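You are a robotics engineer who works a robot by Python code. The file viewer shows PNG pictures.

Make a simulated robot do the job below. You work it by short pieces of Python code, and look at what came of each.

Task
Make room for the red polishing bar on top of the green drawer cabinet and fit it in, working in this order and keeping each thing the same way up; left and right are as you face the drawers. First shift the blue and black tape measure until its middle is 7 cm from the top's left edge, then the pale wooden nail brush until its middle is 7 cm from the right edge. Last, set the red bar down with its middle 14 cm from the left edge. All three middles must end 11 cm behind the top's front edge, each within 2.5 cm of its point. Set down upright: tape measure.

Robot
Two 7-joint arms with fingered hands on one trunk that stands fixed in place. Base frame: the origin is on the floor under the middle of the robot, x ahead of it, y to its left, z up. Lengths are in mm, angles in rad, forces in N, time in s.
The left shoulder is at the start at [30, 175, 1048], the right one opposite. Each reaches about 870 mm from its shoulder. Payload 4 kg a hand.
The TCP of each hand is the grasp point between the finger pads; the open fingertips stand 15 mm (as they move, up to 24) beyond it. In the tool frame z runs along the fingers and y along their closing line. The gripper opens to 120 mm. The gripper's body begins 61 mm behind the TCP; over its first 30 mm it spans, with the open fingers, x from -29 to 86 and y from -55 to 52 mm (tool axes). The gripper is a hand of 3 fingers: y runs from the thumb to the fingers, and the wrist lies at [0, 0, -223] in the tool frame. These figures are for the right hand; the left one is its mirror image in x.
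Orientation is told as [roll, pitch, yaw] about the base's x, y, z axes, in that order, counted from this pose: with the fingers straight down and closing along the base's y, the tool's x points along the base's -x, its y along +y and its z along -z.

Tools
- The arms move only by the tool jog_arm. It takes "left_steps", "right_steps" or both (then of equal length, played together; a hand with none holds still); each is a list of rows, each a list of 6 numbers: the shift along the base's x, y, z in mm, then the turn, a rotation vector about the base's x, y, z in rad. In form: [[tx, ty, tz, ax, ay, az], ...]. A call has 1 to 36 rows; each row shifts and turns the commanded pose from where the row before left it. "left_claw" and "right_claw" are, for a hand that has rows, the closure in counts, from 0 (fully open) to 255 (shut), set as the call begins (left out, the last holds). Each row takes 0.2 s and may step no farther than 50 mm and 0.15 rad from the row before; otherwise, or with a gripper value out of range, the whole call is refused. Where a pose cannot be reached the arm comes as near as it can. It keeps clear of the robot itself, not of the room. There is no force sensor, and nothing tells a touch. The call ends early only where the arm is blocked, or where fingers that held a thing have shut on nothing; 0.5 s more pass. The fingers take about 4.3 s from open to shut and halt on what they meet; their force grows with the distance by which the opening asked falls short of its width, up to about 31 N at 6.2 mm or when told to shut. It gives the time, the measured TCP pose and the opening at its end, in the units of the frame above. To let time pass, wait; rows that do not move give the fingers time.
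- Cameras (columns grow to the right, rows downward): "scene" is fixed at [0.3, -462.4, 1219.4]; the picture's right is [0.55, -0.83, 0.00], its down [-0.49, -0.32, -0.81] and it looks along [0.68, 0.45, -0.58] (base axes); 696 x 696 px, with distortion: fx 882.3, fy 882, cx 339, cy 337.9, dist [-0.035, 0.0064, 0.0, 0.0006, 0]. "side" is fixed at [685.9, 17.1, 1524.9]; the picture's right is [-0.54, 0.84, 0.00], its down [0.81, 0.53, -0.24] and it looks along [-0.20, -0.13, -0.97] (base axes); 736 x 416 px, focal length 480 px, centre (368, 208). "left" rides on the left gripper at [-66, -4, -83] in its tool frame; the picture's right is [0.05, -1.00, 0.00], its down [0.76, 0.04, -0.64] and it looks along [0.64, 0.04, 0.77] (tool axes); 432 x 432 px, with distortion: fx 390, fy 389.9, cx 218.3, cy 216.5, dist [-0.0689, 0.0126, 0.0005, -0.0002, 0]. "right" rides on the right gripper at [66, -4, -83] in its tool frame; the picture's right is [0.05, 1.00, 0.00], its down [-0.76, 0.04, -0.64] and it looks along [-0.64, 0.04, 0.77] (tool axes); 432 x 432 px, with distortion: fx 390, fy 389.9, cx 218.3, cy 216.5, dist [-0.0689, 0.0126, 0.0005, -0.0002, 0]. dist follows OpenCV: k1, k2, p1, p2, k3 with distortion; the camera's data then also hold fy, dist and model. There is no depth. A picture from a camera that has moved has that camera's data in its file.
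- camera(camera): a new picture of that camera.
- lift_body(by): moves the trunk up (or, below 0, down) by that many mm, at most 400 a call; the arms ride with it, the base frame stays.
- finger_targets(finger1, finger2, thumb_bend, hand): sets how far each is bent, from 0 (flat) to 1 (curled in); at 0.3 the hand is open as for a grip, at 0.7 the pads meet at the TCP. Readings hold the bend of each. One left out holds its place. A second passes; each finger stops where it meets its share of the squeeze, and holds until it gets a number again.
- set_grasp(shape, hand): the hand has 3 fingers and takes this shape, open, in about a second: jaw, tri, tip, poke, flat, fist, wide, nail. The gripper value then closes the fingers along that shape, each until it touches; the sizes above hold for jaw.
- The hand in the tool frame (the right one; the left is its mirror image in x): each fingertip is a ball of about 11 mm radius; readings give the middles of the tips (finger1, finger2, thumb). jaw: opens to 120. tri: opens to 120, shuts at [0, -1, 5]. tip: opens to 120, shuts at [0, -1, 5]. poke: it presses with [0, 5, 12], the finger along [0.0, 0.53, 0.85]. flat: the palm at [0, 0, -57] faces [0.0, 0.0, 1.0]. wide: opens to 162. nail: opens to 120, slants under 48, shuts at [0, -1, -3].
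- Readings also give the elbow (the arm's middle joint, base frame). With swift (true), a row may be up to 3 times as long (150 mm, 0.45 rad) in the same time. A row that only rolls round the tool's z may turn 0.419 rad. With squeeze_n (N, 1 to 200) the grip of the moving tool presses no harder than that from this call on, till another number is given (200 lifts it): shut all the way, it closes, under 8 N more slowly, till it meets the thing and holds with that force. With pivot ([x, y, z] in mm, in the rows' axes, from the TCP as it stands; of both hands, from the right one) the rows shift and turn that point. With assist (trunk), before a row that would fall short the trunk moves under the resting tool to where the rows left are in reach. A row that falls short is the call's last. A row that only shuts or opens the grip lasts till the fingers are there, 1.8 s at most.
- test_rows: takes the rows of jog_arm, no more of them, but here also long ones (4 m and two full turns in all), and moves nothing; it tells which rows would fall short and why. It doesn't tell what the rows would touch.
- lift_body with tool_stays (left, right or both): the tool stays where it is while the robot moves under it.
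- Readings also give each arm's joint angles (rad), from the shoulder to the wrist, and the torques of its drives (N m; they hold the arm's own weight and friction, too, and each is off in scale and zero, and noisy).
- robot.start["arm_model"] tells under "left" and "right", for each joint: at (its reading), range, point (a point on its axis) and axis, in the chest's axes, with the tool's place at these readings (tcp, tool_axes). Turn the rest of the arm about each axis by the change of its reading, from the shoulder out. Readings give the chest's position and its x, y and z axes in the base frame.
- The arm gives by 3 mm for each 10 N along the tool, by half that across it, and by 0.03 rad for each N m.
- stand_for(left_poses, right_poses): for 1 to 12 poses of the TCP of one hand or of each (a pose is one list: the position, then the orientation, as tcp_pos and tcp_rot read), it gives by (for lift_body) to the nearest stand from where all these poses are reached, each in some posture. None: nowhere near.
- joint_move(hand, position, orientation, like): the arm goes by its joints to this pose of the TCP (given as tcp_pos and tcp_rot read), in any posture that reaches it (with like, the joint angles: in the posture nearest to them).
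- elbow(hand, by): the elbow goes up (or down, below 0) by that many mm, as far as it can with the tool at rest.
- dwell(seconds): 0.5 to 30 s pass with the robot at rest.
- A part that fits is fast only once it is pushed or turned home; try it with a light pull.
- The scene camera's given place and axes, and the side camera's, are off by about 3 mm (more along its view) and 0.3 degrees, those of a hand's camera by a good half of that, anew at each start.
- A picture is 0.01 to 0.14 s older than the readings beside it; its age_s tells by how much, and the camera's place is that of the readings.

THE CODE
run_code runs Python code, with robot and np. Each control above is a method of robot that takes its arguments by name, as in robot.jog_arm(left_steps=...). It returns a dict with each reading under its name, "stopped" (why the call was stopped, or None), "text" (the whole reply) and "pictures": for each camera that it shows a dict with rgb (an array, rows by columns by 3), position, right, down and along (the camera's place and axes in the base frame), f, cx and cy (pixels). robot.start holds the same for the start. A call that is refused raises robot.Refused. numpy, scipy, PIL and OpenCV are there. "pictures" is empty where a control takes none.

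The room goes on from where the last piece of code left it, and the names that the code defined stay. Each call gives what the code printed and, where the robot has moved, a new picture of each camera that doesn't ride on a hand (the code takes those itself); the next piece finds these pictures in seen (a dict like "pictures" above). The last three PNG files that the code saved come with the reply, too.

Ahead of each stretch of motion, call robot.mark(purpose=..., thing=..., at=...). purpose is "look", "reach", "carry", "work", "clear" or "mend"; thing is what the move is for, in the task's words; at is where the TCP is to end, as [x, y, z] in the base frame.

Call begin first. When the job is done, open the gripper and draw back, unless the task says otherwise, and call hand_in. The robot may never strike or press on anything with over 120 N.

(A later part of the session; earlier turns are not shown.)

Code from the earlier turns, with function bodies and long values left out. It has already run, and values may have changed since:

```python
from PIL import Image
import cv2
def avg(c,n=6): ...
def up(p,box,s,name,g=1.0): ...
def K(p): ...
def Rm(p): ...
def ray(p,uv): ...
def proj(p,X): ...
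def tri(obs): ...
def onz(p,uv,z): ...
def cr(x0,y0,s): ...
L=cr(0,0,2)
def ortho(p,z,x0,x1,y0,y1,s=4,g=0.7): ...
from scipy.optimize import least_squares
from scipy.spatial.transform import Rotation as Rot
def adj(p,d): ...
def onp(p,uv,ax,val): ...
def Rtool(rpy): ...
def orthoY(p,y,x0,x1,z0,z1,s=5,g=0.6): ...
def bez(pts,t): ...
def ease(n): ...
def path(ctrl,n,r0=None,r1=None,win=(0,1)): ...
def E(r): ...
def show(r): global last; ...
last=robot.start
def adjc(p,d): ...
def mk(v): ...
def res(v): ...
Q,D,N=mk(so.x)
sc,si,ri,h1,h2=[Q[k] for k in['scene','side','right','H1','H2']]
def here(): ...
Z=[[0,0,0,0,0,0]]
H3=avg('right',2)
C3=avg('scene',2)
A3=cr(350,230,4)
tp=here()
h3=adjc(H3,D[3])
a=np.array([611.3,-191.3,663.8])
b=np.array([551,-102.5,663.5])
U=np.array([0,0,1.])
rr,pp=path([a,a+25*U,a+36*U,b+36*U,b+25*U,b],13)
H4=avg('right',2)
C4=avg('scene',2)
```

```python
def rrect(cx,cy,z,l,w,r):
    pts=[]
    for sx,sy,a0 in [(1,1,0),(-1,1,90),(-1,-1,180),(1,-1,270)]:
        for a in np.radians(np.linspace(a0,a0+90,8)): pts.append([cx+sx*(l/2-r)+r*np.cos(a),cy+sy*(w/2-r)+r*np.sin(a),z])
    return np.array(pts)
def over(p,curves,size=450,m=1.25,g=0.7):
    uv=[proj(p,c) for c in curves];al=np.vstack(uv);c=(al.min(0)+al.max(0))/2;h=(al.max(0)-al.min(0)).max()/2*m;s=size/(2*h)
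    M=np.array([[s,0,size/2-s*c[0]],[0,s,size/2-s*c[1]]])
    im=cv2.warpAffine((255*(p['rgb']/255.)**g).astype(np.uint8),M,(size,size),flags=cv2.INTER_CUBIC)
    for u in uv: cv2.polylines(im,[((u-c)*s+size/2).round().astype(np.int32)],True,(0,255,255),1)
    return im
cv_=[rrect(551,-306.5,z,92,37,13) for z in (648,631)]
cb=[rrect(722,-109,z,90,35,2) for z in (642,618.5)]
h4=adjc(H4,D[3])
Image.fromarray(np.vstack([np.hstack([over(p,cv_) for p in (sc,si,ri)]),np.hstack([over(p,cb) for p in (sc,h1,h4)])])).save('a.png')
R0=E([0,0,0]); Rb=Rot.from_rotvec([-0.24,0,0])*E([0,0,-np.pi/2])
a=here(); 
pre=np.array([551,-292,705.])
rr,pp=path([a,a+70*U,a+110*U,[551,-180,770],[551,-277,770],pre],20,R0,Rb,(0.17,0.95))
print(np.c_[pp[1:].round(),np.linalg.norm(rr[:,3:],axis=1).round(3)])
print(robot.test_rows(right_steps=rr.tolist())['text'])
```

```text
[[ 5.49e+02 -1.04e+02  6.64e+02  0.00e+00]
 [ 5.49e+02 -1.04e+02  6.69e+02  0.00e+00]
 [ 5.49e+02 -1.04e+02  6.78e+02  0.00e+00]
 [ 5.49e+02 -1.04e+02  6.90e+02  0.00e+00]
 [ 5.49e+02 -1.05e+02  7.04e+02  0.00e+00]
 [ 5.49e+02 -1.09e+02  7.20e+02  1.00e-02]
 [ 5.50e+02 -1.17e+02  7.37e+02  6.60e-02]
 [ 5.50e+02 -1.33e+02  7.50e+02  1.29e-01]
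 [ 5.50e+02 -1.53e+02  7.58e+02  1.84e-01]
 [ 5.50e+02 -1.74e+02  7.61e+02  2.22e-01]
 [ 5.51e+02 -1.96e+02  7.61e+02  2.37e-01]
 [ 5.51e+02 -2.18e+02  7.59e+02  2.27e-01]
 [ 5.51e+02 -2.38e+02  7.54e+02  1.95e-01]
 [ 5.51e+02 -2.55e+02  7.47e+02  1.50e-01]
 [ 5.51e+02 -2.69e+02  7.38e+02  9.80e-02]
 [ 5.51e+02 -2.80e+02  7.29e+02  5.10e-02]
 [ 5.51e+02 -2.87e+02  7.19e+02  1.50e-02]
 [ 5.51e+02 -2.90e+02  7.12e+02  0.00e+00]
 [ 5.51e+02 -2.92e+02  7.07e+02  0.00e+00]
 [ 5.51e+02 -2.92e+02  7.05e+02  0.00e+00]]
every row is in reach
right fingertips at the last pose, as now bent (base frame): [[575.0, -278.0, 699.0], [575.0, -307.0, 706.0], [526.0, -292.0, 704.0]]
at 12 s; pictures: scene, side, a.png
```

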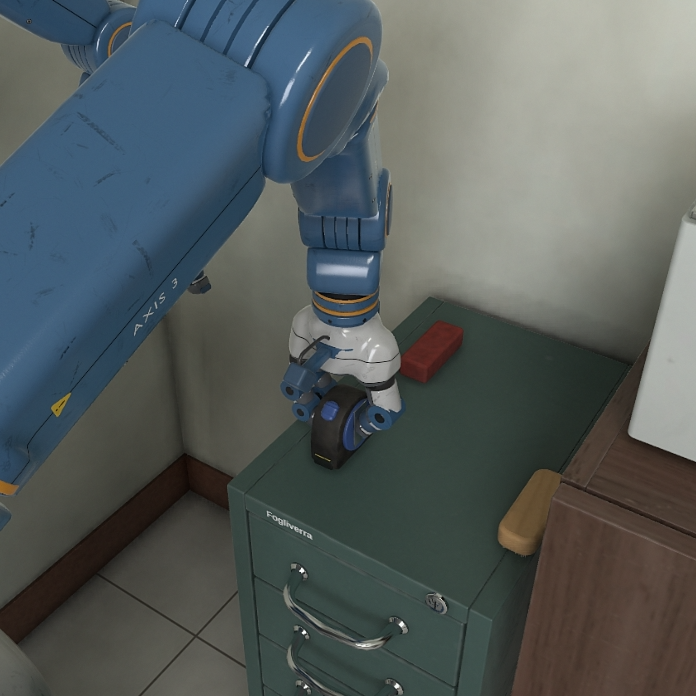

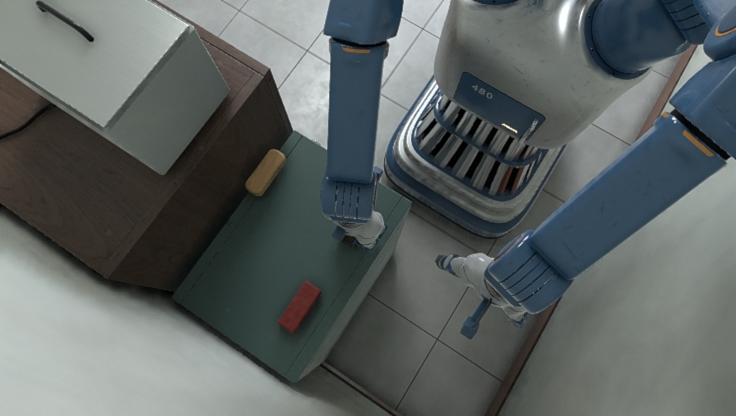

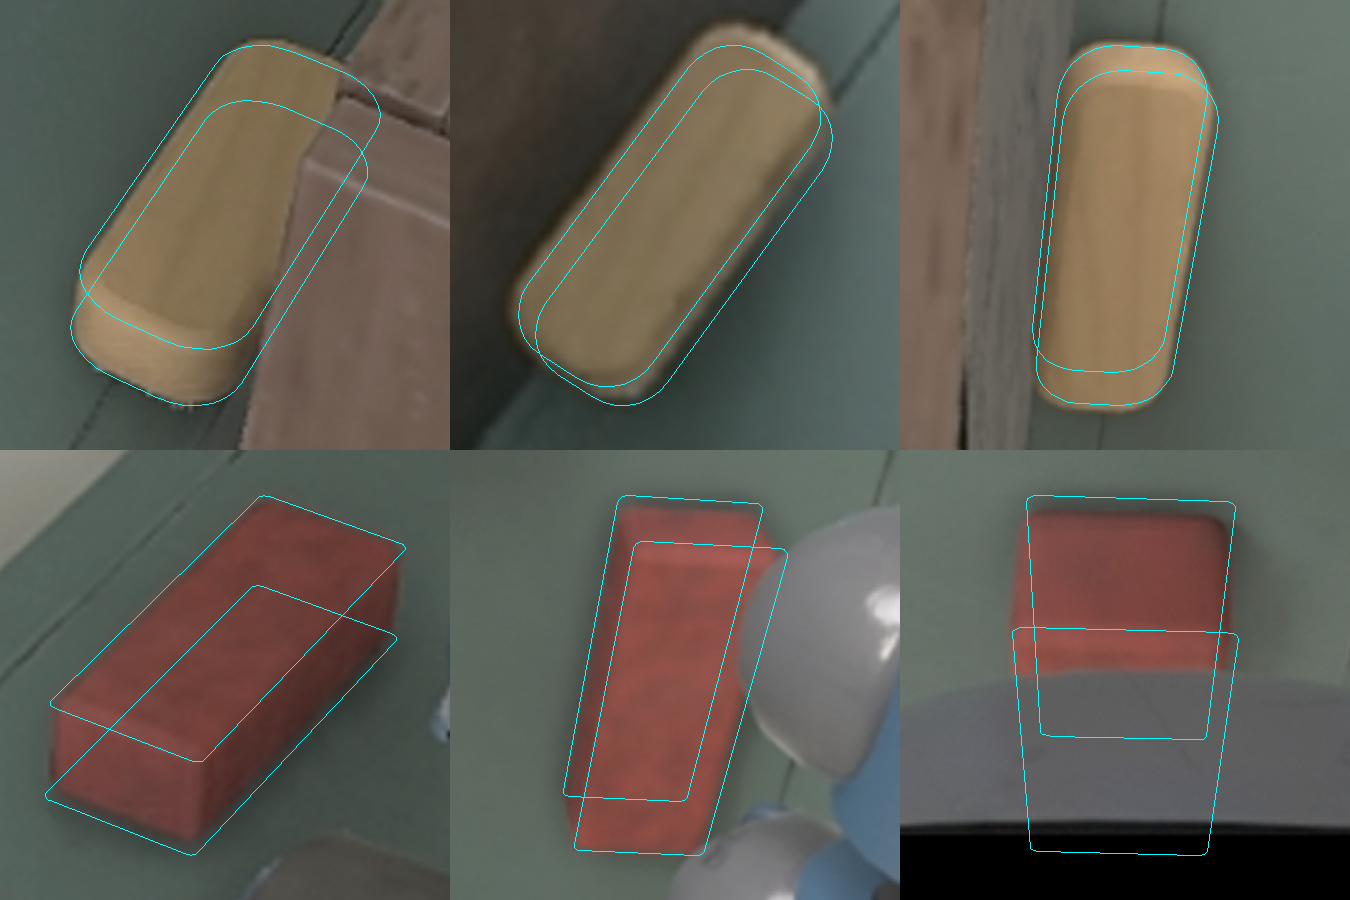

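```python
T0=np.diag([-1,1,-1.])
hp=np.array([[x,y,z] for x in(-29,29) for y,z in[(83,5),(71,17),(54,-60),(54,-100)]]+[[x,y,z] for x in(-15,15) for y,z in[(-85,3),(-72,15),(-80,-30),(-54,-100)]]+[[-51,y,z] for y in(-10,10) for z in(-74,-108)]+[[86,y,z] for y in(-16,10) for z in(-70,-110)]+[[x,y,z] for x in(-40,40) for y in(-40,40) for z in(-160,-260)])
def sweep(rr,p,R):
    p=np.array(p,float);out=[]
    for r in rr:
        p=p+r[:3];R=Rot.from_rotvec(r[3:])*R;w=p+R.apply(hp@T0)
        out.append([*p,np.linalg.norm(r[3:]),w[w[:,2]<805][:,1].min(),w[:,1].min(),w[:,2].min()])
    return np.array(out)
def turn(n,i0,i1,R0,R1,ramp=2):
    w=np.zeros(n);m=i1-i0
    w[i0:i1]=[min(1,(k+1)/(ramp+1),(m-k)/(ramp+1)) for k in range(m)]
    return np.outer(w/w.sum(),(R1*R0.inv()).as_rotvec())
np.set_printoptions(suppress=True,linewidth=150)
pre=np.array([549.5,-295,695.])
rr1,pp=path([a,a+75*U,a+100*U,[550,-180,752],[550,-281,752],pre],19)
# quicker rise, then even travel while the hand turns
tt=np.linspace(0,1,400);ctrl=[a,a+75*U,a+100*U,[550,-180,752],[550,-281,752],pre];c=bez(ctrl,tt);s=np.r_[0,np.cumsum(np.linalg.norm(np.diff(c,axis=0),axis=1))];s/=s[-1]
def vpath(ctrl,w):
    tt=np.linspace(0,1,400);c=bez(ctrl,tt);s=np.r_[0,np.cumsum(np.linalg.norm(np.diff(c,axis=0),axis=1))];s/=s[-1]
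    e=np.r_[0,np.cumsum(w)]/np.sum(w);p=bez(ctrl,np.interp(e,s,tt));return np.c_[np.diff(p,axis=0),np.zeros((len(w),3))]
rr=vpath(ctrl,[.4,.9,1.2,1.2]+[1]*11+[.8,.6,.3]); rr[:,3:]=turn(18,3,17,R0,Rb)
print(sweep(rr,a,R0).round(2))
print(robot.test_rows(right_steps=rr.tolist())['text'])
```

```text
[[ 549.4  -103.5   669.3     0.   -188.5  -188.5   652.3 ]
 [ 549.4  -103.68  684.37    0.   -188.68 -188.68  667.37]
 [ 549.41 -105.16  704.4     0.   -190.16 -190.16  687.4 ]
 [ 549.45 -110.62  723.64    0.04 -196.2  -196.2   706.13]
 [ 549.51 -121.06  736.54    0.09 -207.33 -207.33  718.03]
 [ 549.58 -135.9   744.13    0.13 -221.95 -221.95  724.22]
 [ 549.65 -152.24  747.66    0.13 -236.6  -236.6   726.49]
 [ 549.71 -168.94  748.79    0.13 -250.16 -250.16  726.53]
 [ 549.76 -185.67  748.37    0.13 -262.37 -262.37  725.21]
 [ 549.79 -202.34  746.76    0.13 -273.19 -273.19  722.91]
 [ 549.81 -218.86  744.09    0.13 -282.67 -282.67  719.75]
 [ 549.82 -235.17  740.29    0.13 -290.83 -290.83  715.69]
 [ 549.81 -251.09  735.14    0.13 -297.67 -297.67  710.5 ]
 [ 549.77 -266.31  728.19    0.13 -303.01 -303.01  703.74]
 [ 549.7  -280.07  718.7     0.13 -314.27 -314.27  694.66]
 [ 549.62 -288.94  708.71    0.09 -321.72 -321.72  685.07]
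 [ 549.54 -293.52  699.8     0.04 -325.73 -325.73  676.39]
 [ 549.5  -295.    695.      0.   -327.21 -327.21  671.59]]
every row is in reach
right fingertips at the last pose, as now bent (base frame): [[573.0, -281.0, 688.0], [573.0, -310.0, 695.0], [524.0, -295.0, 694.0]]
at 12 s; pictures: scene, side
```

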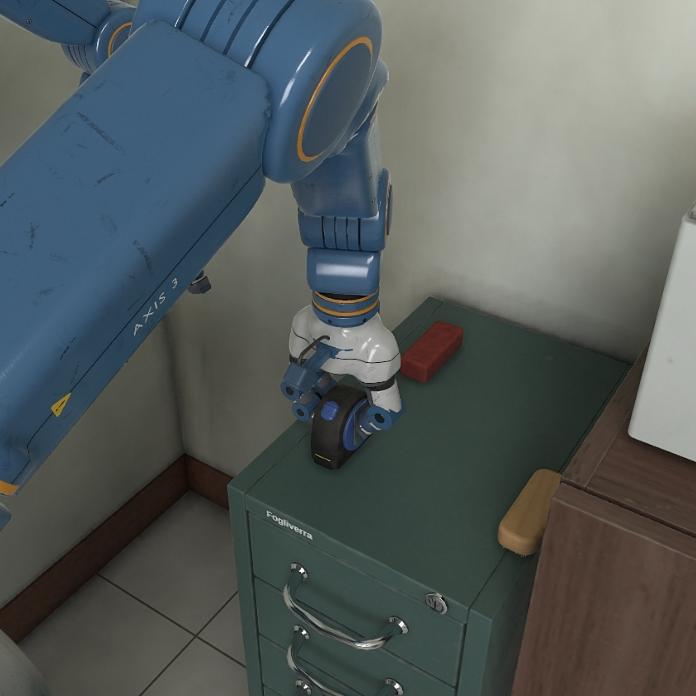

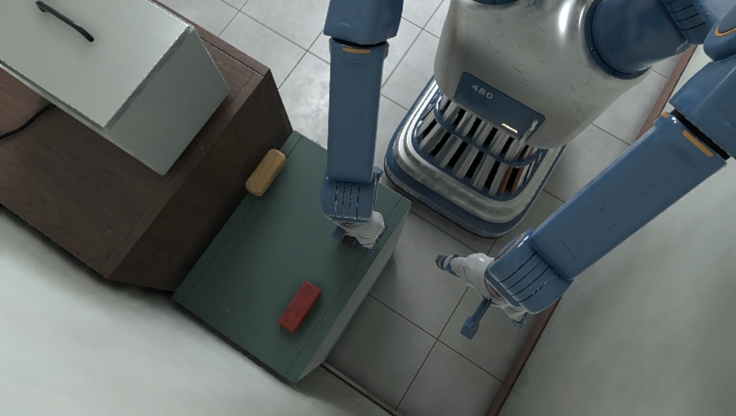

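```python
robot.mark(purpose='clear',thing='blue and black tape measure',at=a.tolist())
r=robot.jog_arm(right_steps=Z,right_claw=150); print(r['right_width'],r['time'],r['stopped'])
assert r['right_width']>42
robot.mark(purpose='reach',thing='pale wooden nail brush',at=[549.5,-307,646])
show(robot.jog_arm(right_steps=rr.tolist(),right_claw=8))
H5=avg('right',3); C5=avg('scene',2)
up(H5,(0,0,432,432),2,'r.png',0.7)
h5=adjc(H5,D[3])
Image.fromarray(over(h5,[rrect(549.5,-307,z,93,37,13) for z in (650,632)],900)).save('a.png')
```

```text
49.6 13.8 None
stopped None t 17.9
  right_tcp_pos [549.4, -294.3, 696.3]
  right_tcp_rot [0.001, -0.236, -1.567]
  right_width 115.3
  right_bend [0.32, 0.32, 0.32]
  right_fingertips [[15.7, 68.4, 5.7], [-14.5, 68.1, 5.2], [0.6, -69.8, 3.0]]
  right_joint angles [-0.178, 0.939, -0.506, 1.468, -0.265, 0.738, 0.066]
  right_joint torques [-6.78, -15.71, -0.92, -4.53, -0.21, 0.12, 0.0]
  right_elbow [315.7, -202.9, 1114.1]
  left_tcp_pos [536.6, 135.7, 763.8]
  chest position [0.2, 0.5, 938.7]
at 18 s; pictures: scene, side, r.png, a.png
```

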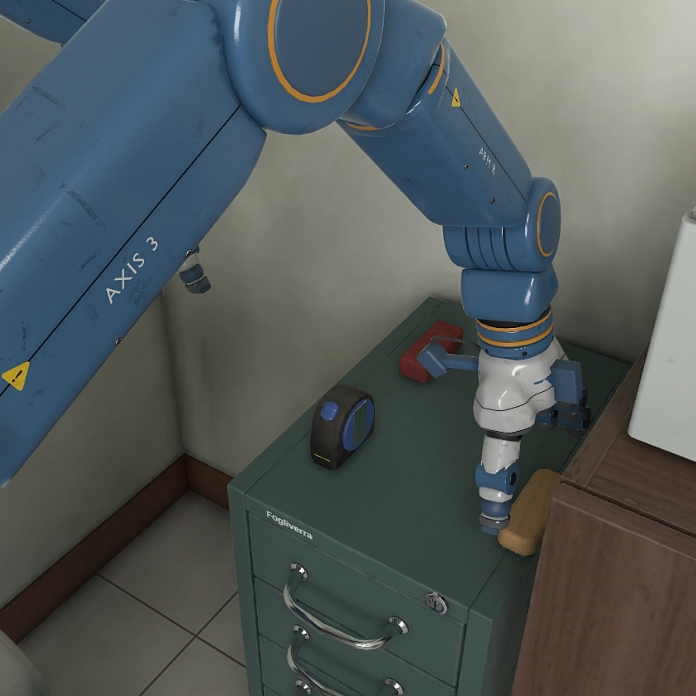

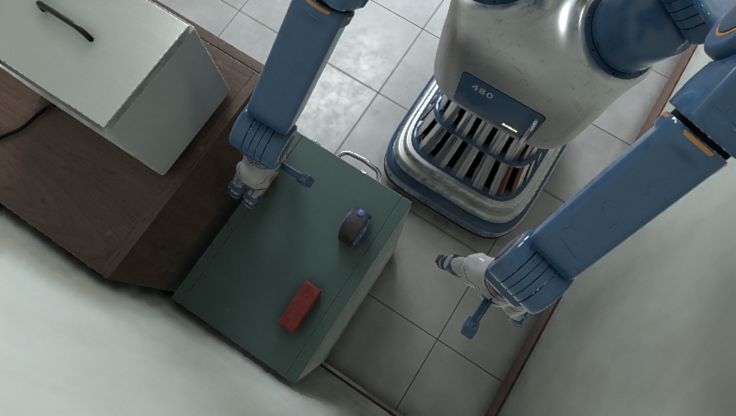

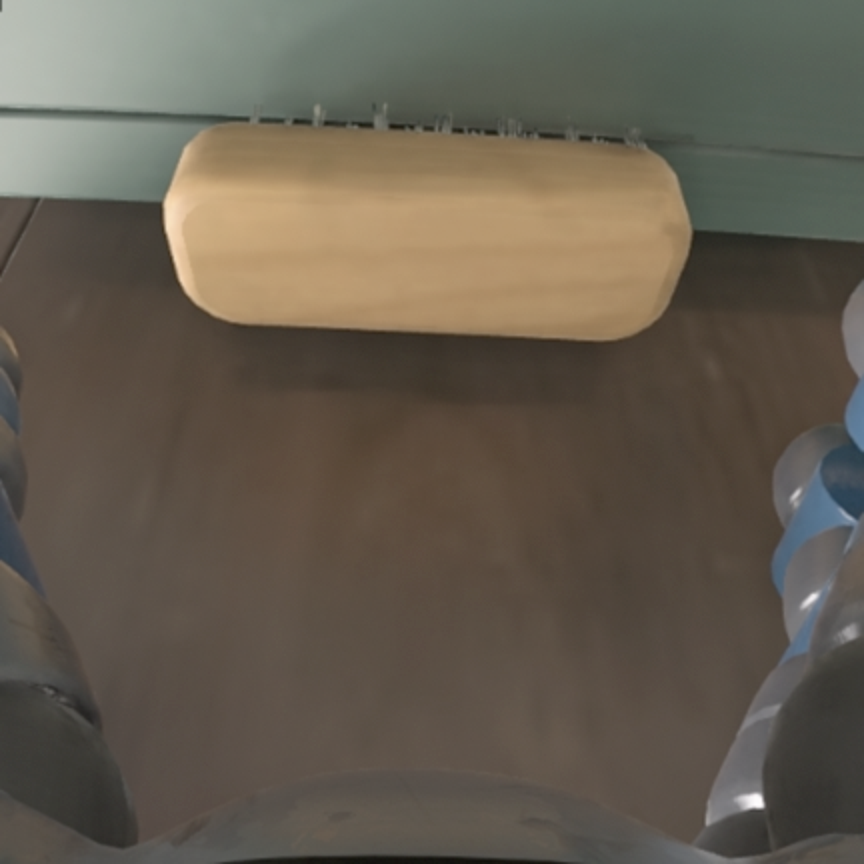

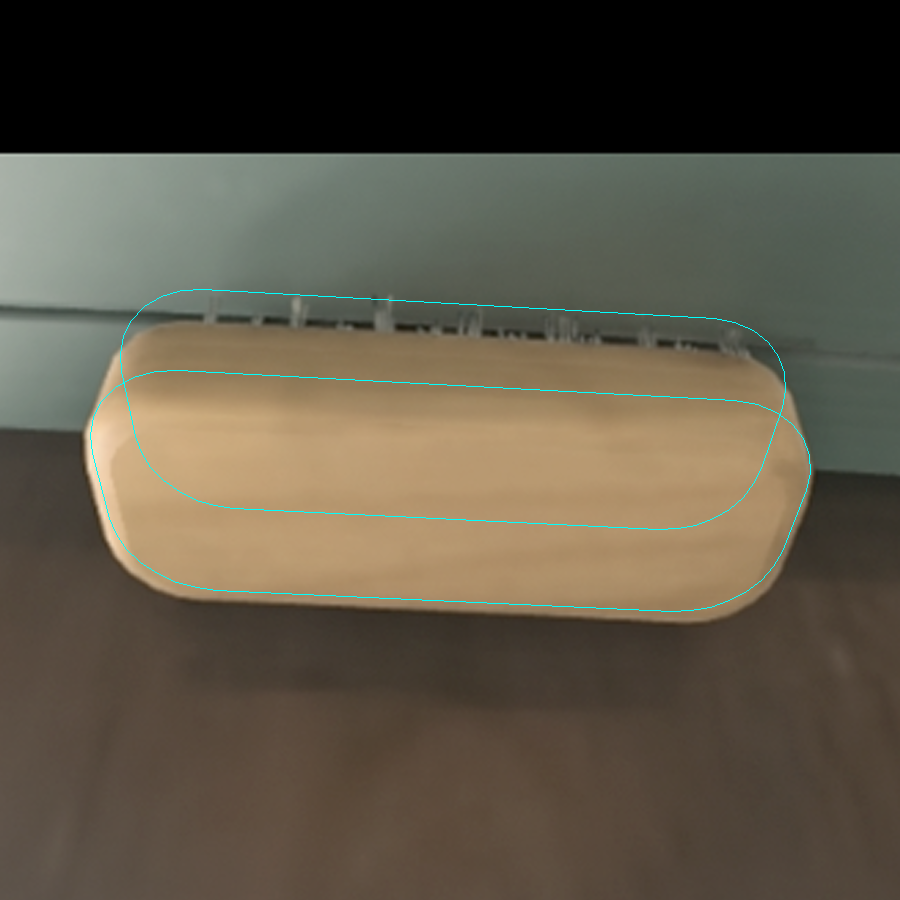

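```python
print('seam z',[onp(h5,L(*u),1,-300) for u in[(100,113),(780,150)]],'edge',[onp(h5,L(*u),1,-320.5) for u in[(100,200),(780,235)]])
from scipy.spatial import ConvexHull
def sil(p,ctr,fn):
    a=cv2.resize(p['rgb'],None,fx=4,fy=4,interpolation=cv2.INTER_CUBIC).astype(float)
    m=fn(a).astype(np.uint8);m=cv2.morphologyEx(m,cv2.MORPH_OPEN,np.ones((7,7)))
    n,l=cv2.connectedComponents(m);u=(proj(p,ctr)[0]*4).astype(int);m=l==l[u[1],u[0]]
    yy,xx=np.nonzero(m);return np.c_[(xx+.5)/4-.5,(yy+.5)/4-.5]
ctr=[549.5,-307,650]
for p in(si,ri,h5):
    u=proj(p,ctr)[0].astype(int);print(p['rgb'][u[1],u[0]])
sl=[(si,sil(si,ctr,lambda a:(a[...,0]>65)&(a[...,0]>a[...,1]+2))),(ri,sil(ri,ctr,lambda a:(a[...,0]>88)&(a[...,0]>a[...,1]+6)&(a[...,1]>a[...,2]+15))),(h5,sil(h5,ctr,lambda a:(a[...,0]>88)&(a[...,0]>a[...,1]+6)&(a[...,1]>a[...,2]+15)))]
dirs=np.array([[np.cos(t),np.sin(t)] for t in np.linspace(0,2*np.pi,48,endpoint=False)]).T
def bm(v):
    cx,cy,l,w,r,z0,z1=v
    return [rrect(cx,cy,z0,l,w,r),rrect(cx,cy,z1-3,l,w,r),rrect(cx,cy,z1,l-5,w-5,r-2.5)]
def rs(v): return np.concatenate([(proj(p,np.vstack(bm(v)))@dirs).max(0)-(s_@dirs).max(0) for p,s_ in sl])
f=least_squares(rs,[549.5,-307,93,37,13,634,652],loss='soft_l1');print(f.x.round(1),np.std(f.fun))
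Image.fromarray(np.vstack([np.hstack([over(p,bm(f.x)) for p in (sc,si)]),np.hstack([over(p,bm(f.x)) for p in (ri,h5)])])).save('a.png')
```

```text
seam z [array([ 482.8, -300. ,  620. ]), array([ 621.4, -300. ,  619.4])] edge [array([ 477.5, -320.5,  621.2]), array([ 629.3, -320.5,  620.9])]
[95 78 52]
[124  93  60]
[153 116  74]
[ 549.  -307.4   93.1   33.2   10.3  637.1  655.2] 0.460325403724991
at 18 s; pictures: a.png
```

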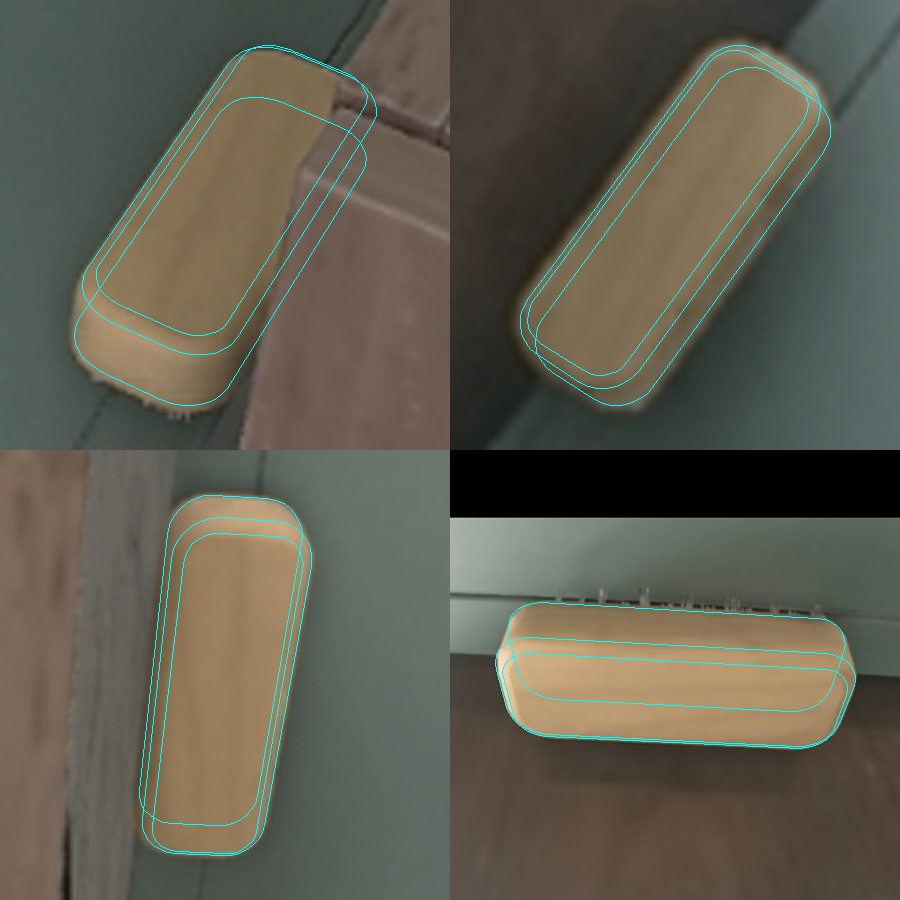

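```python
g=np.array([549.7,-306.2,649])
rr,pp=path([[549.4,-294.5,696],g],6)
show(robot.jog_arm(right_steps=rr.tolist()))
H6a=avg('right',1)
assert np.linalg.norm(here()-g)<2.6
show(robot.jog_arm(right_steps=Z,right_claw=255,squeeze_n=10))
H6=avg('right',2); C6=avg('scene',2)
Image.fromarray(np.hstack([H6a['rgb'],H6['rgb']])).resize((1296,648)).save('r.png')
up(C6,(430,380,630,600),4,'a.png',0.7)
```

```text
stopped None t 19.4
  right_tcp_pos [548.5, -305.3, 648.9]
  right_tcp_rot [0.001, -0.236, -1.567]
  right_width 115.3
  right_bend [0.32, 0.32, 0.32]
  right_fingertips [[15.7, 68.4, 5.7], [-14.5, 68.1, 5.2], [0.6, -69.8, 3.0]]
  right_joint angles [-0.115, 1.031, -0.494, 1.433, -0.262, 0.663, 0.061]
  right_joint torques [-7.61, -17.38, -1.53, -3.85, -0.29, -0.09, 0.12]
  right_elbow [331.1, -209.3, 1079.3]
  left_tcp_pos [536.7, 135.7, 763.8]
  chest position [0.3, 0.5, 938.7]
stopped None t 21.5
  right_tcp_pos [548.6, -305.4, 649.2]
  right_tcp_rot [0.003, -0.236, -1.567]
  right_width 86.0
  right_bend [0.41, 0.42, 0.41]
  right_fingertips [[16.6, 53.5, 5.0], [-16.2, 53.0, 5.6], [0.4, -55.6, 2.4]]
  right_joint angles [-0.115, 1.03, -0.494, 1.435, -0.262, 0.663, 0.061]
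  right_joint torques [-7.33, -16.8, -1.3, -4.32, -0.25, 0.08, 0.06]
  right_elbow [331.1, -209.3, 1079.3]
  left_tcp_pos [536.7, 135.7, 763.7]
  chest position [0.3, 0.5, 938.7]
at 22 s; pictures: scene, side, r.png, a.png
```

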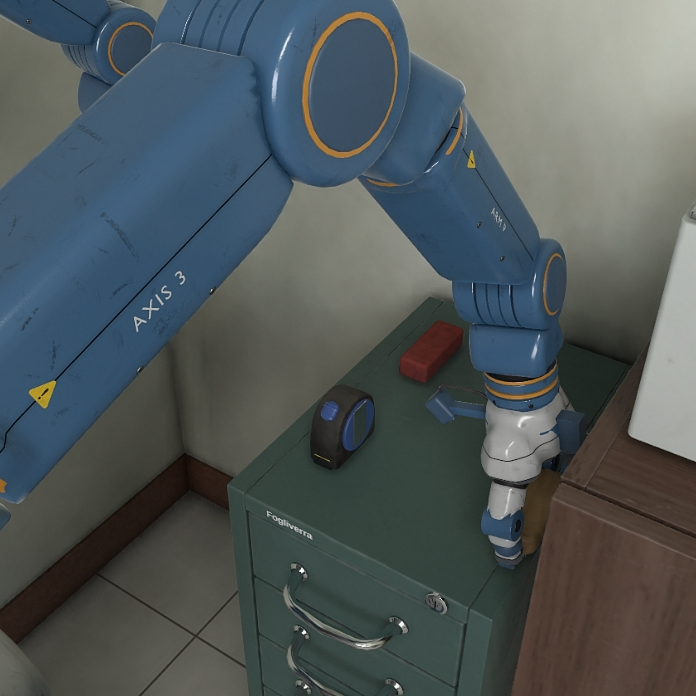

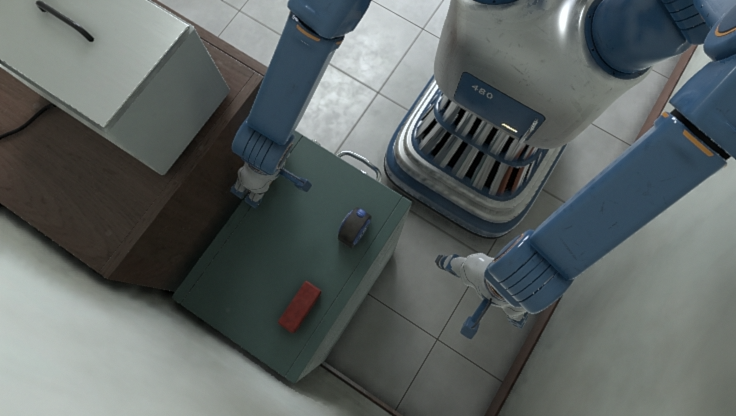

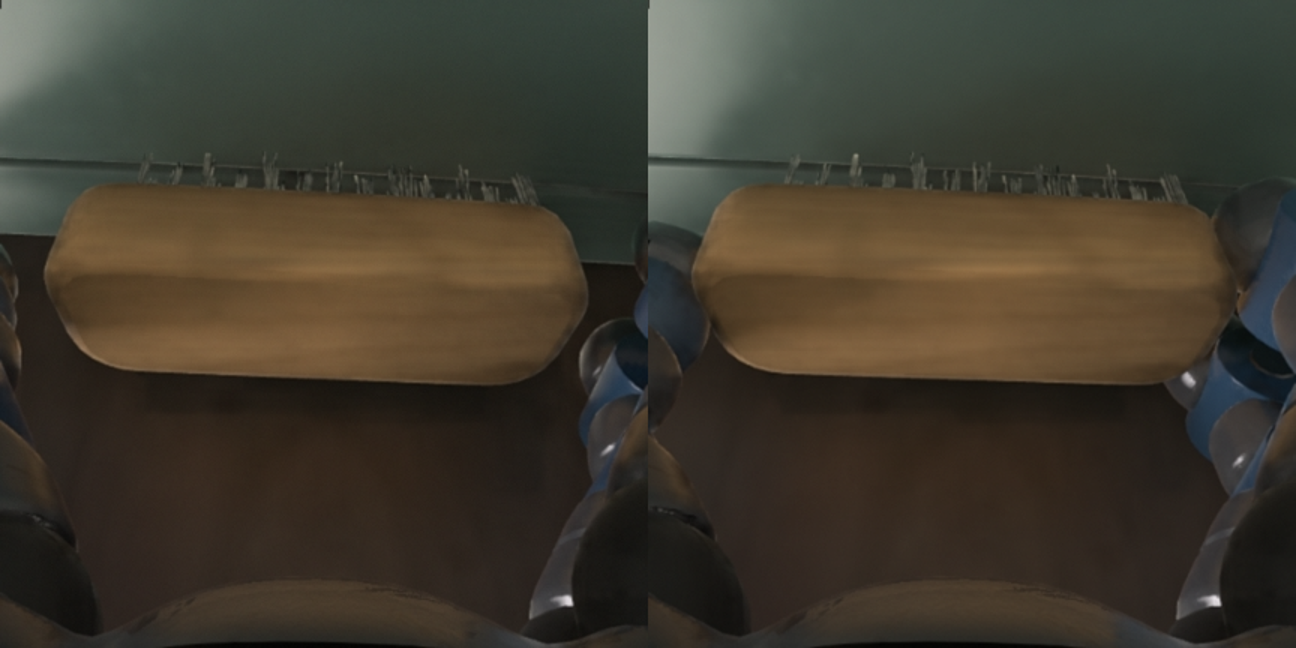

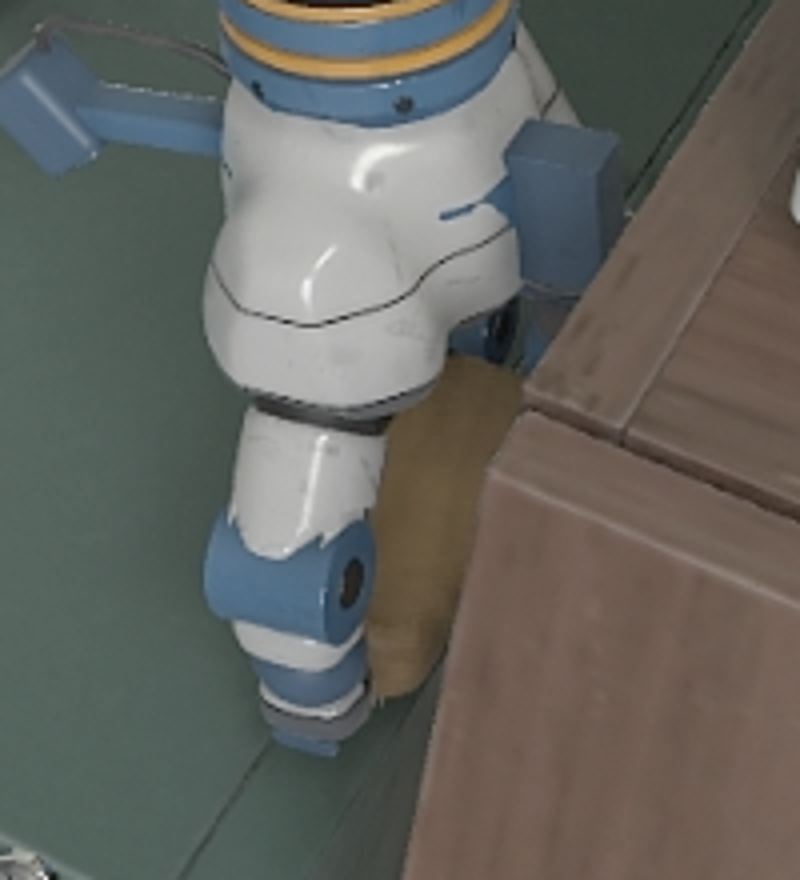

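```python
a=here(); b=a+[2,45.3,-0.3]
robot.mark(purpose='carry',thing='pale wooden nail brush',at=b.tolist())
rr,pp=path([a,a+14*U,a+20*U,b+20*U,b+14*U,b],10)
show(robot.jog_arm(right_steps=rr.tolist()))
H7=avg('right',2); C7=avg('scene',2)
Image.fromarray(np.hstack([H6['rgb'],H7['rgb']])).resize((1296,648)).save('r.png')
up(C7,(380,360,600,600),4,'a.png',0.7)
for x in [708,712,716,720]:
  for th in [0.27,0.3,0.33,0.36,0.39,0.42]:
    Rg=E([0,-th,0]);pre=np.array([x-15,-109,690]);g=np.array([x,-109,641])
    rows=[list(np.r_[[600,-220,740]-here(),(Rg*Rb.inv()).as_rotvec()]),list(np.r_[pre-[600,-220,740],0,0,0]),list(np.r_[g-pre,0,0,0])]
    t=robot.test_rows(right_steps=np.array(rows).tolist())['text']
    if 'every row' in t: print(x,th,t);break
    elif x==712: print('  ',x,th,t)
```

```text
stopped None t 23.8
  right_tcp_pos [551.2, -261.8, 649.3]
  right_tcp_rot [0.001, -0.236, -1.567]
  right_width 87.3
  right_bend [0.42, 0.42, 0.4]
  right_fingertips [[16.6, 53.5, 5.0], [-15.4, 53.1, 5.1], [-0.1, -56.7, 3.1]]
  right_joint angles [-0.199, 1.058, -0.496, 1.443, -0.253, 0.675, 0.14]
  right_joint torques [-7.49, -16.92, -1.2, -3.8, -0.19, -0.16, 0.1]
  right_elbow [334.1, -180.0, 1082.1]
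  left_tcp_pos [536.6, 135.7, 763.8]
  chest position [0.3, 0.5, 938.7]
708 0.27 every row is in reach
right fingertips at the last pose, as now bent (base frame): [[695.0, -55.0, 631.0], [724.0, -55.0, 639.0], [709.0, -165.0, 637.0]]
712 0.27 every row is in reach
right fingertips at the last pose, as now bent (base frame): [[699.0, -55.0, 631.0], [728.0, -55.0, 639.0], [713.0, -165.0, 637.0]]
716 0.27 every row is in reach
right fingertips at the last pose, as now bent (base frame): [[703.0, -55.0, 631.0], [732.0, -55.0, 639.0], [717.0, -165.0, 637.0]]
720 0.27 every row is in reach
right fingertips at the last pose, as now bent (base frame): [[707.0, -55.0, 631.0], [736.0, -55.0, 639.0], [721.0, -165.0, 637.0]]
at 24 s; pictures: scene, side, r.png, a.png
```

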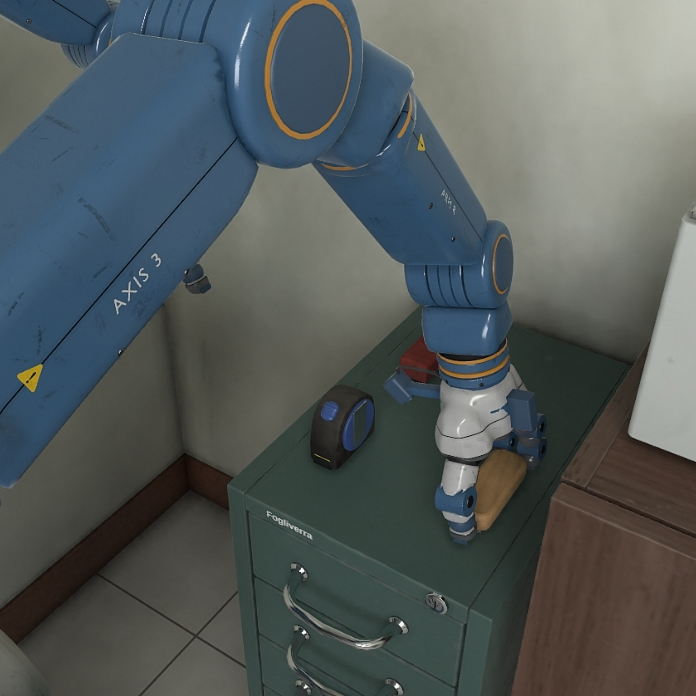

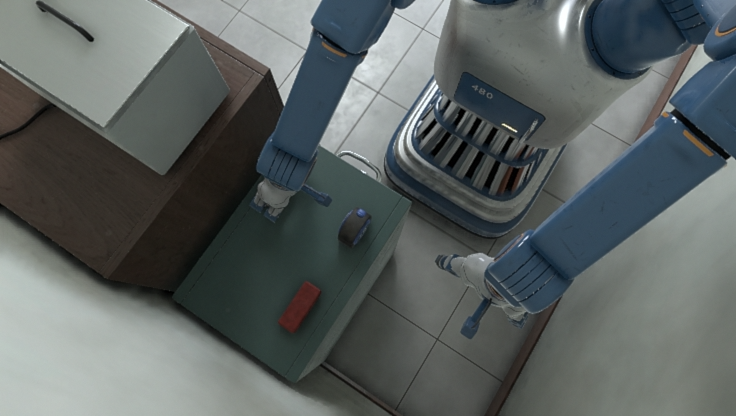

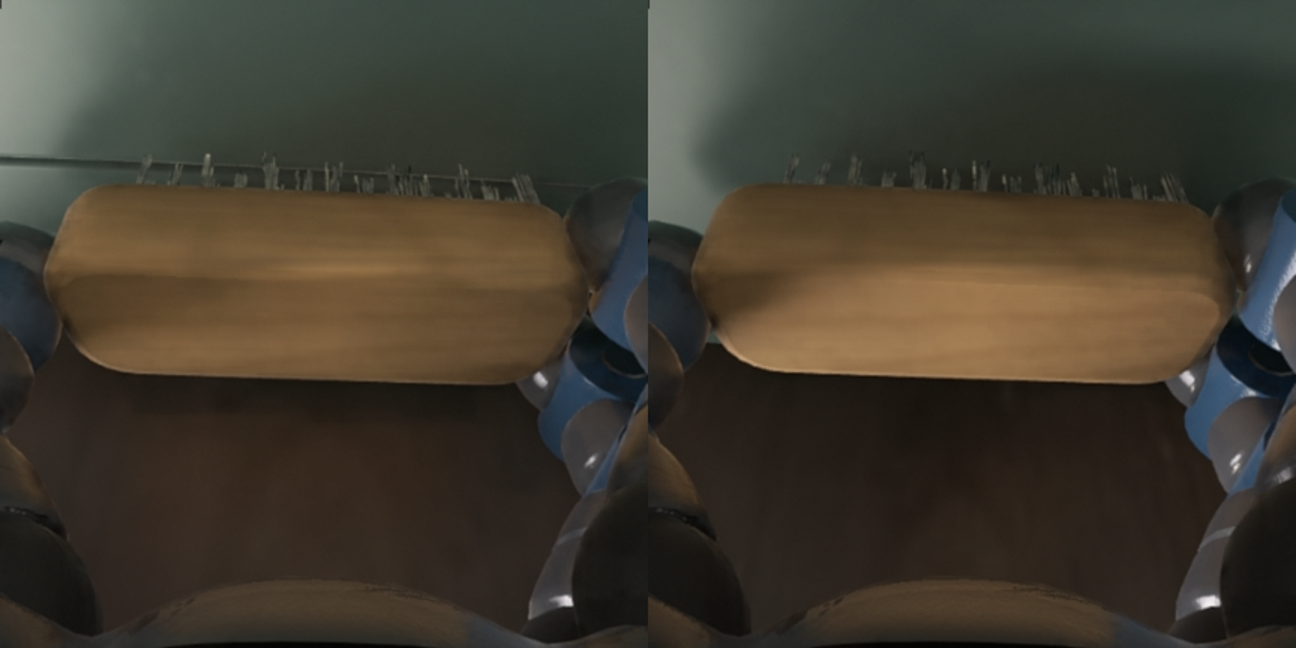

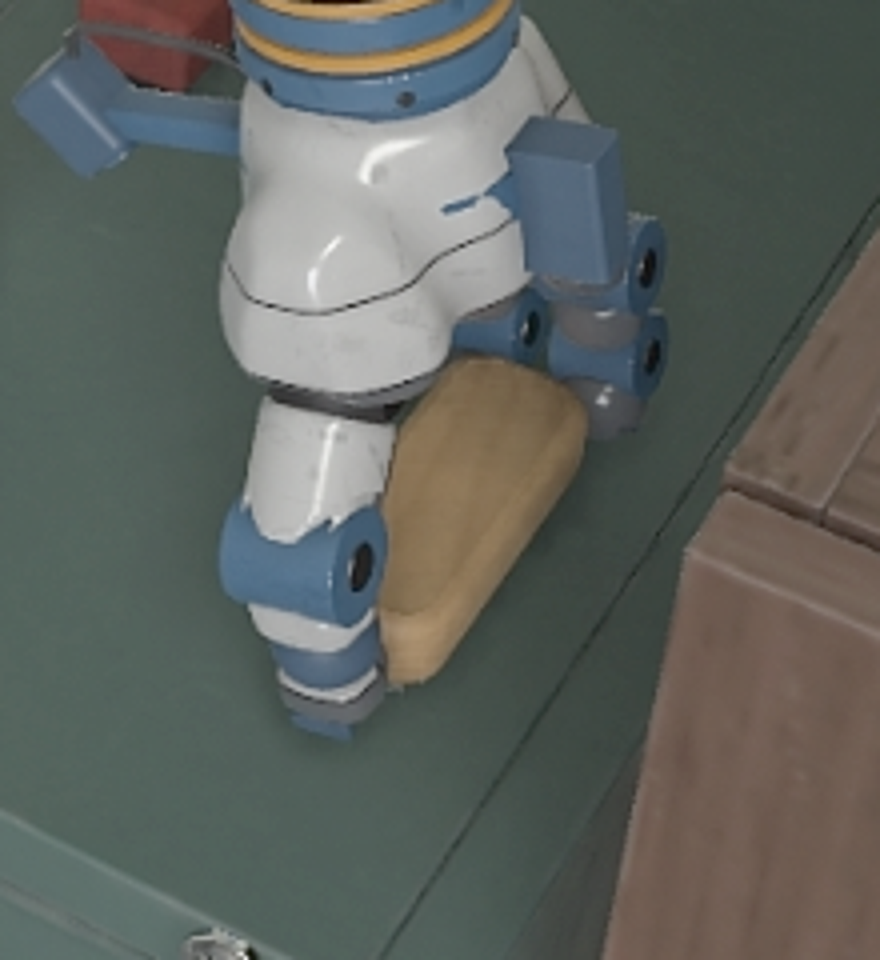

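```python
am=robot.start['arm_model']['right'];pt=np.array(am['point']);ax=np.array(am['axis'])
for q in [0.1,0.3,0.4,0.5,0.6,0.7,0.8,1.0]:
    w=pt[3]+Rot.from_rotvec(ax[3]*(q-am['at'][3])).apply(pt[5]-pt[3]);print(q,np.linalg.norm(w-pt[1]).round(1),end='; ')
print()
for x in (712,716,720):
    print(x,[(th,round(float(np.linalg.norm(np.array([x-223*np.sin(th),-109,640+223*np.cos(th)])-[30,-174.5,939])),1)) for th in (0.22,0.25,0.28,0.31,0.34)])
def barm(v):
    cx,cy,l,w,z1=v;e=2
    return [rrect(cx,cy,620,l-2*e,w-2*e,.5),rrect(cx,cy,620+e,l,w,e),rrect(cx,cy,z1-e,l,w,e),rrect(cx,cy,z1,l-2*e,w-2*e,.5)]
red=lambda a:(a[...,0]>a[...,1]+8)
sl=[(p,sil(p,[715,-112,640],red)) for p in (sc,si,h1)]
def rs(v): return np.concatenate([(proj(p,np.vstack(barm(v)))@dirs).max(0)-(s_@dirs).max(0) for p,s_ in sl])
fb=least_squares(rs,[722,-109,90,35,644],loss='soft_l1');print(fb.x.round(1),np.std(fb.fun))
Image.fromarray(np.vstack([np.hstack([over(p,barm(fb.x)[1:3]) for p in (sc,h1)]),np.hstack([over(p,barm(fb.x)[1:3]) for p in (h2,h4)])])).save('a.png')
```

```text
0.1 642.7; 0.3 643.5; 0.4 641.5; 0.5 637.9; 0.6 632.7; 0.7 625.9; 0.8 617.6; 1.0 596.3; 
712 [(0.22, 641.9), (0.25, 635.7), (0.28, 629.5), (0.31, 623.5), (0.34, 617.6)]
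716 [(0.22, 645.8), (0.25, 639.6), (0.28, 633.5), (0.31, 627.4), (0.34, 621.5)]
720 [(0.22, 649.8), (0.25, 643.6), (0.28, 637.4), (0.31, 631.4), (0.34, 625.4)]
[ 722.4 -109.4   89.2   33.9  643.8] 0.3939332246632551
at 24 s; pictures: a.png
```

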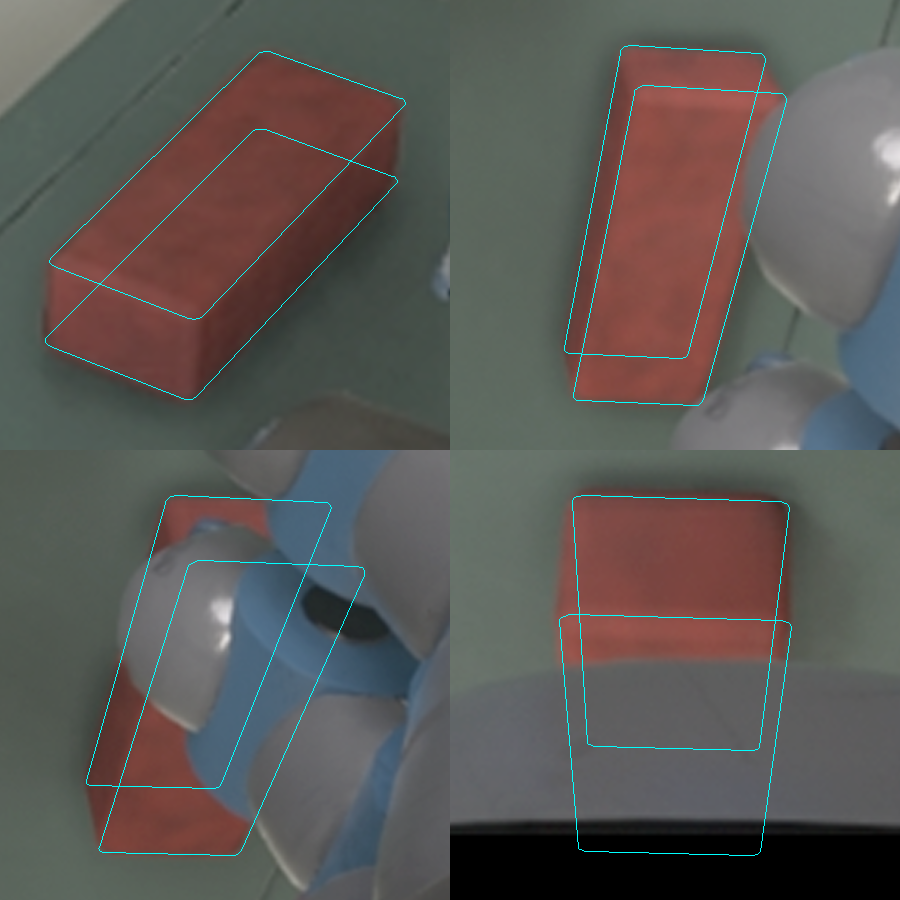

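```python
a=here(); c1=a+[1,9,42]
Rg=E([0,-0.29,0]); g=np.array([717,-108.8,640.5]); pre=g+[-11,0,37]
rA,_=path([a,c1],4)
rB=vpath([c1,c1+[25,15,25],[640,-125,725],[694,-108.8,718],pre],[.4,.8]+[1]*10+[.8,.55,.3]); rB[:,3:]=turn(15,0,14,Rb,Rg)
print(sweep(rB,c1,Rb).round(2))
t=robot.test_rows(right_steps=np.vstack([rA,rB,[np.r_[g-pre,0,0,0]]]).tolist())['text'];print(t)
assert 'every row' in t
robot.mark(purpose='clear',thing='pale wooden nail brush',at=c1.tolist())
r=robot.jog_arm(right_steps=Z,right_claw=22); print(r['right_width'],r['time'],r['stopped'])
assert r['right_width']>103
r=robot.jog_arm(right_steps=rA.tolist()); assert r['stopped'] is None
robot.mark(purpose='reach',thing='red polishing bar',at=g.tolist())
show(robot.jog_arm(right_steps=rB.tolist(),right_claw=135))
H8=avg('right',3); C8=avg('scene',3); S8=avg('side',3)
h8=adjc(H8,D[3])
Image.fromarray(over(h8,barm(fb.x)[1:3],900,1.6)).save('a.png')
```

```text
[[ 556.92 -249.19  695.43    0.04 -281.45 -281.45  672.07]
 [ 566.08 -239.66  701.33    0.09 -272.38 -272.38  678.05]
 [ 577.23 -226.31  706.42    0.13 -263.06 -263.06  683.24]
 [ 588.32 -212.45  710.1     0.13 -259.09 -259.09  686.96]
 [ 599.54 -198.47  712.8     0.13 -254.2  -254.2   689.66]
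 [ 611.01 -184.56  714.68    0.13 -248.42 -248.42  691.5 ]
 [ 622.83 -170.86  715.78    0.13 -241.76 -241.76  692.52]
 [ 635.1  -157.52  716.03    0.13 -234.25 -234.25  692.63]
 [ 647.9  -144.72  715.24    0.13 -225.96 -225.96  691.68]
 [ 661.32 -132.74  713.05    0.13 -217.11 -217.11  689.28]
 [ 675.33 -122.11  708.74    0.13 -208.16 -208.16  684.73]
 [ 689.39 -113.82  700.99    0.13 -200.09 -200.09  676.71]
 [ 699.24 -109.94  691.19    0.09 -195.53 -195.53  666.71]
 [ 704.15 -108.92  682.61    0.04 -193.92 -193.92  658.03]
 [ 706.   -108.8   677.5     0.   -193.8  -193.8   652.92]]
every row is in reach
right fingertips at the last pose, as now bent (base frame): [[704.0, -55.0, 630.0], [733.0, -55.0, 639.0], [719.0, -165.0, 637.0]]
109.3 25.0 None
stopped None t 29.6
  right_tcp_pos [707.1, -108.7, 676.4]
  right_tcp_rot [0.0, -0.291, 0.0]
  right_width 56.9
  right_bend [0.51, 0.51, 0.51]
  right_fingertips [[15.1, 39.5, 5.0], [-15.3, 38.3, 4.6], [0.1, -40.1, 2.9]]
  right_joint angles [-0.061, 1.304, 0.03, 0.794, -0.532, 0.829, -1.236]
  right_joint torques [-8.35, -20.61, 1.13, -5.07, -0.2, -0.4, 0.11]
  right_elbow [361.3, -172.7, 996.5]
  left_tcp_pos [536.7, 135.7, 763.7]
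  chest position [0.3, 0.5, 938.7]
at 30 s; pictures: scene, side, a.png
```

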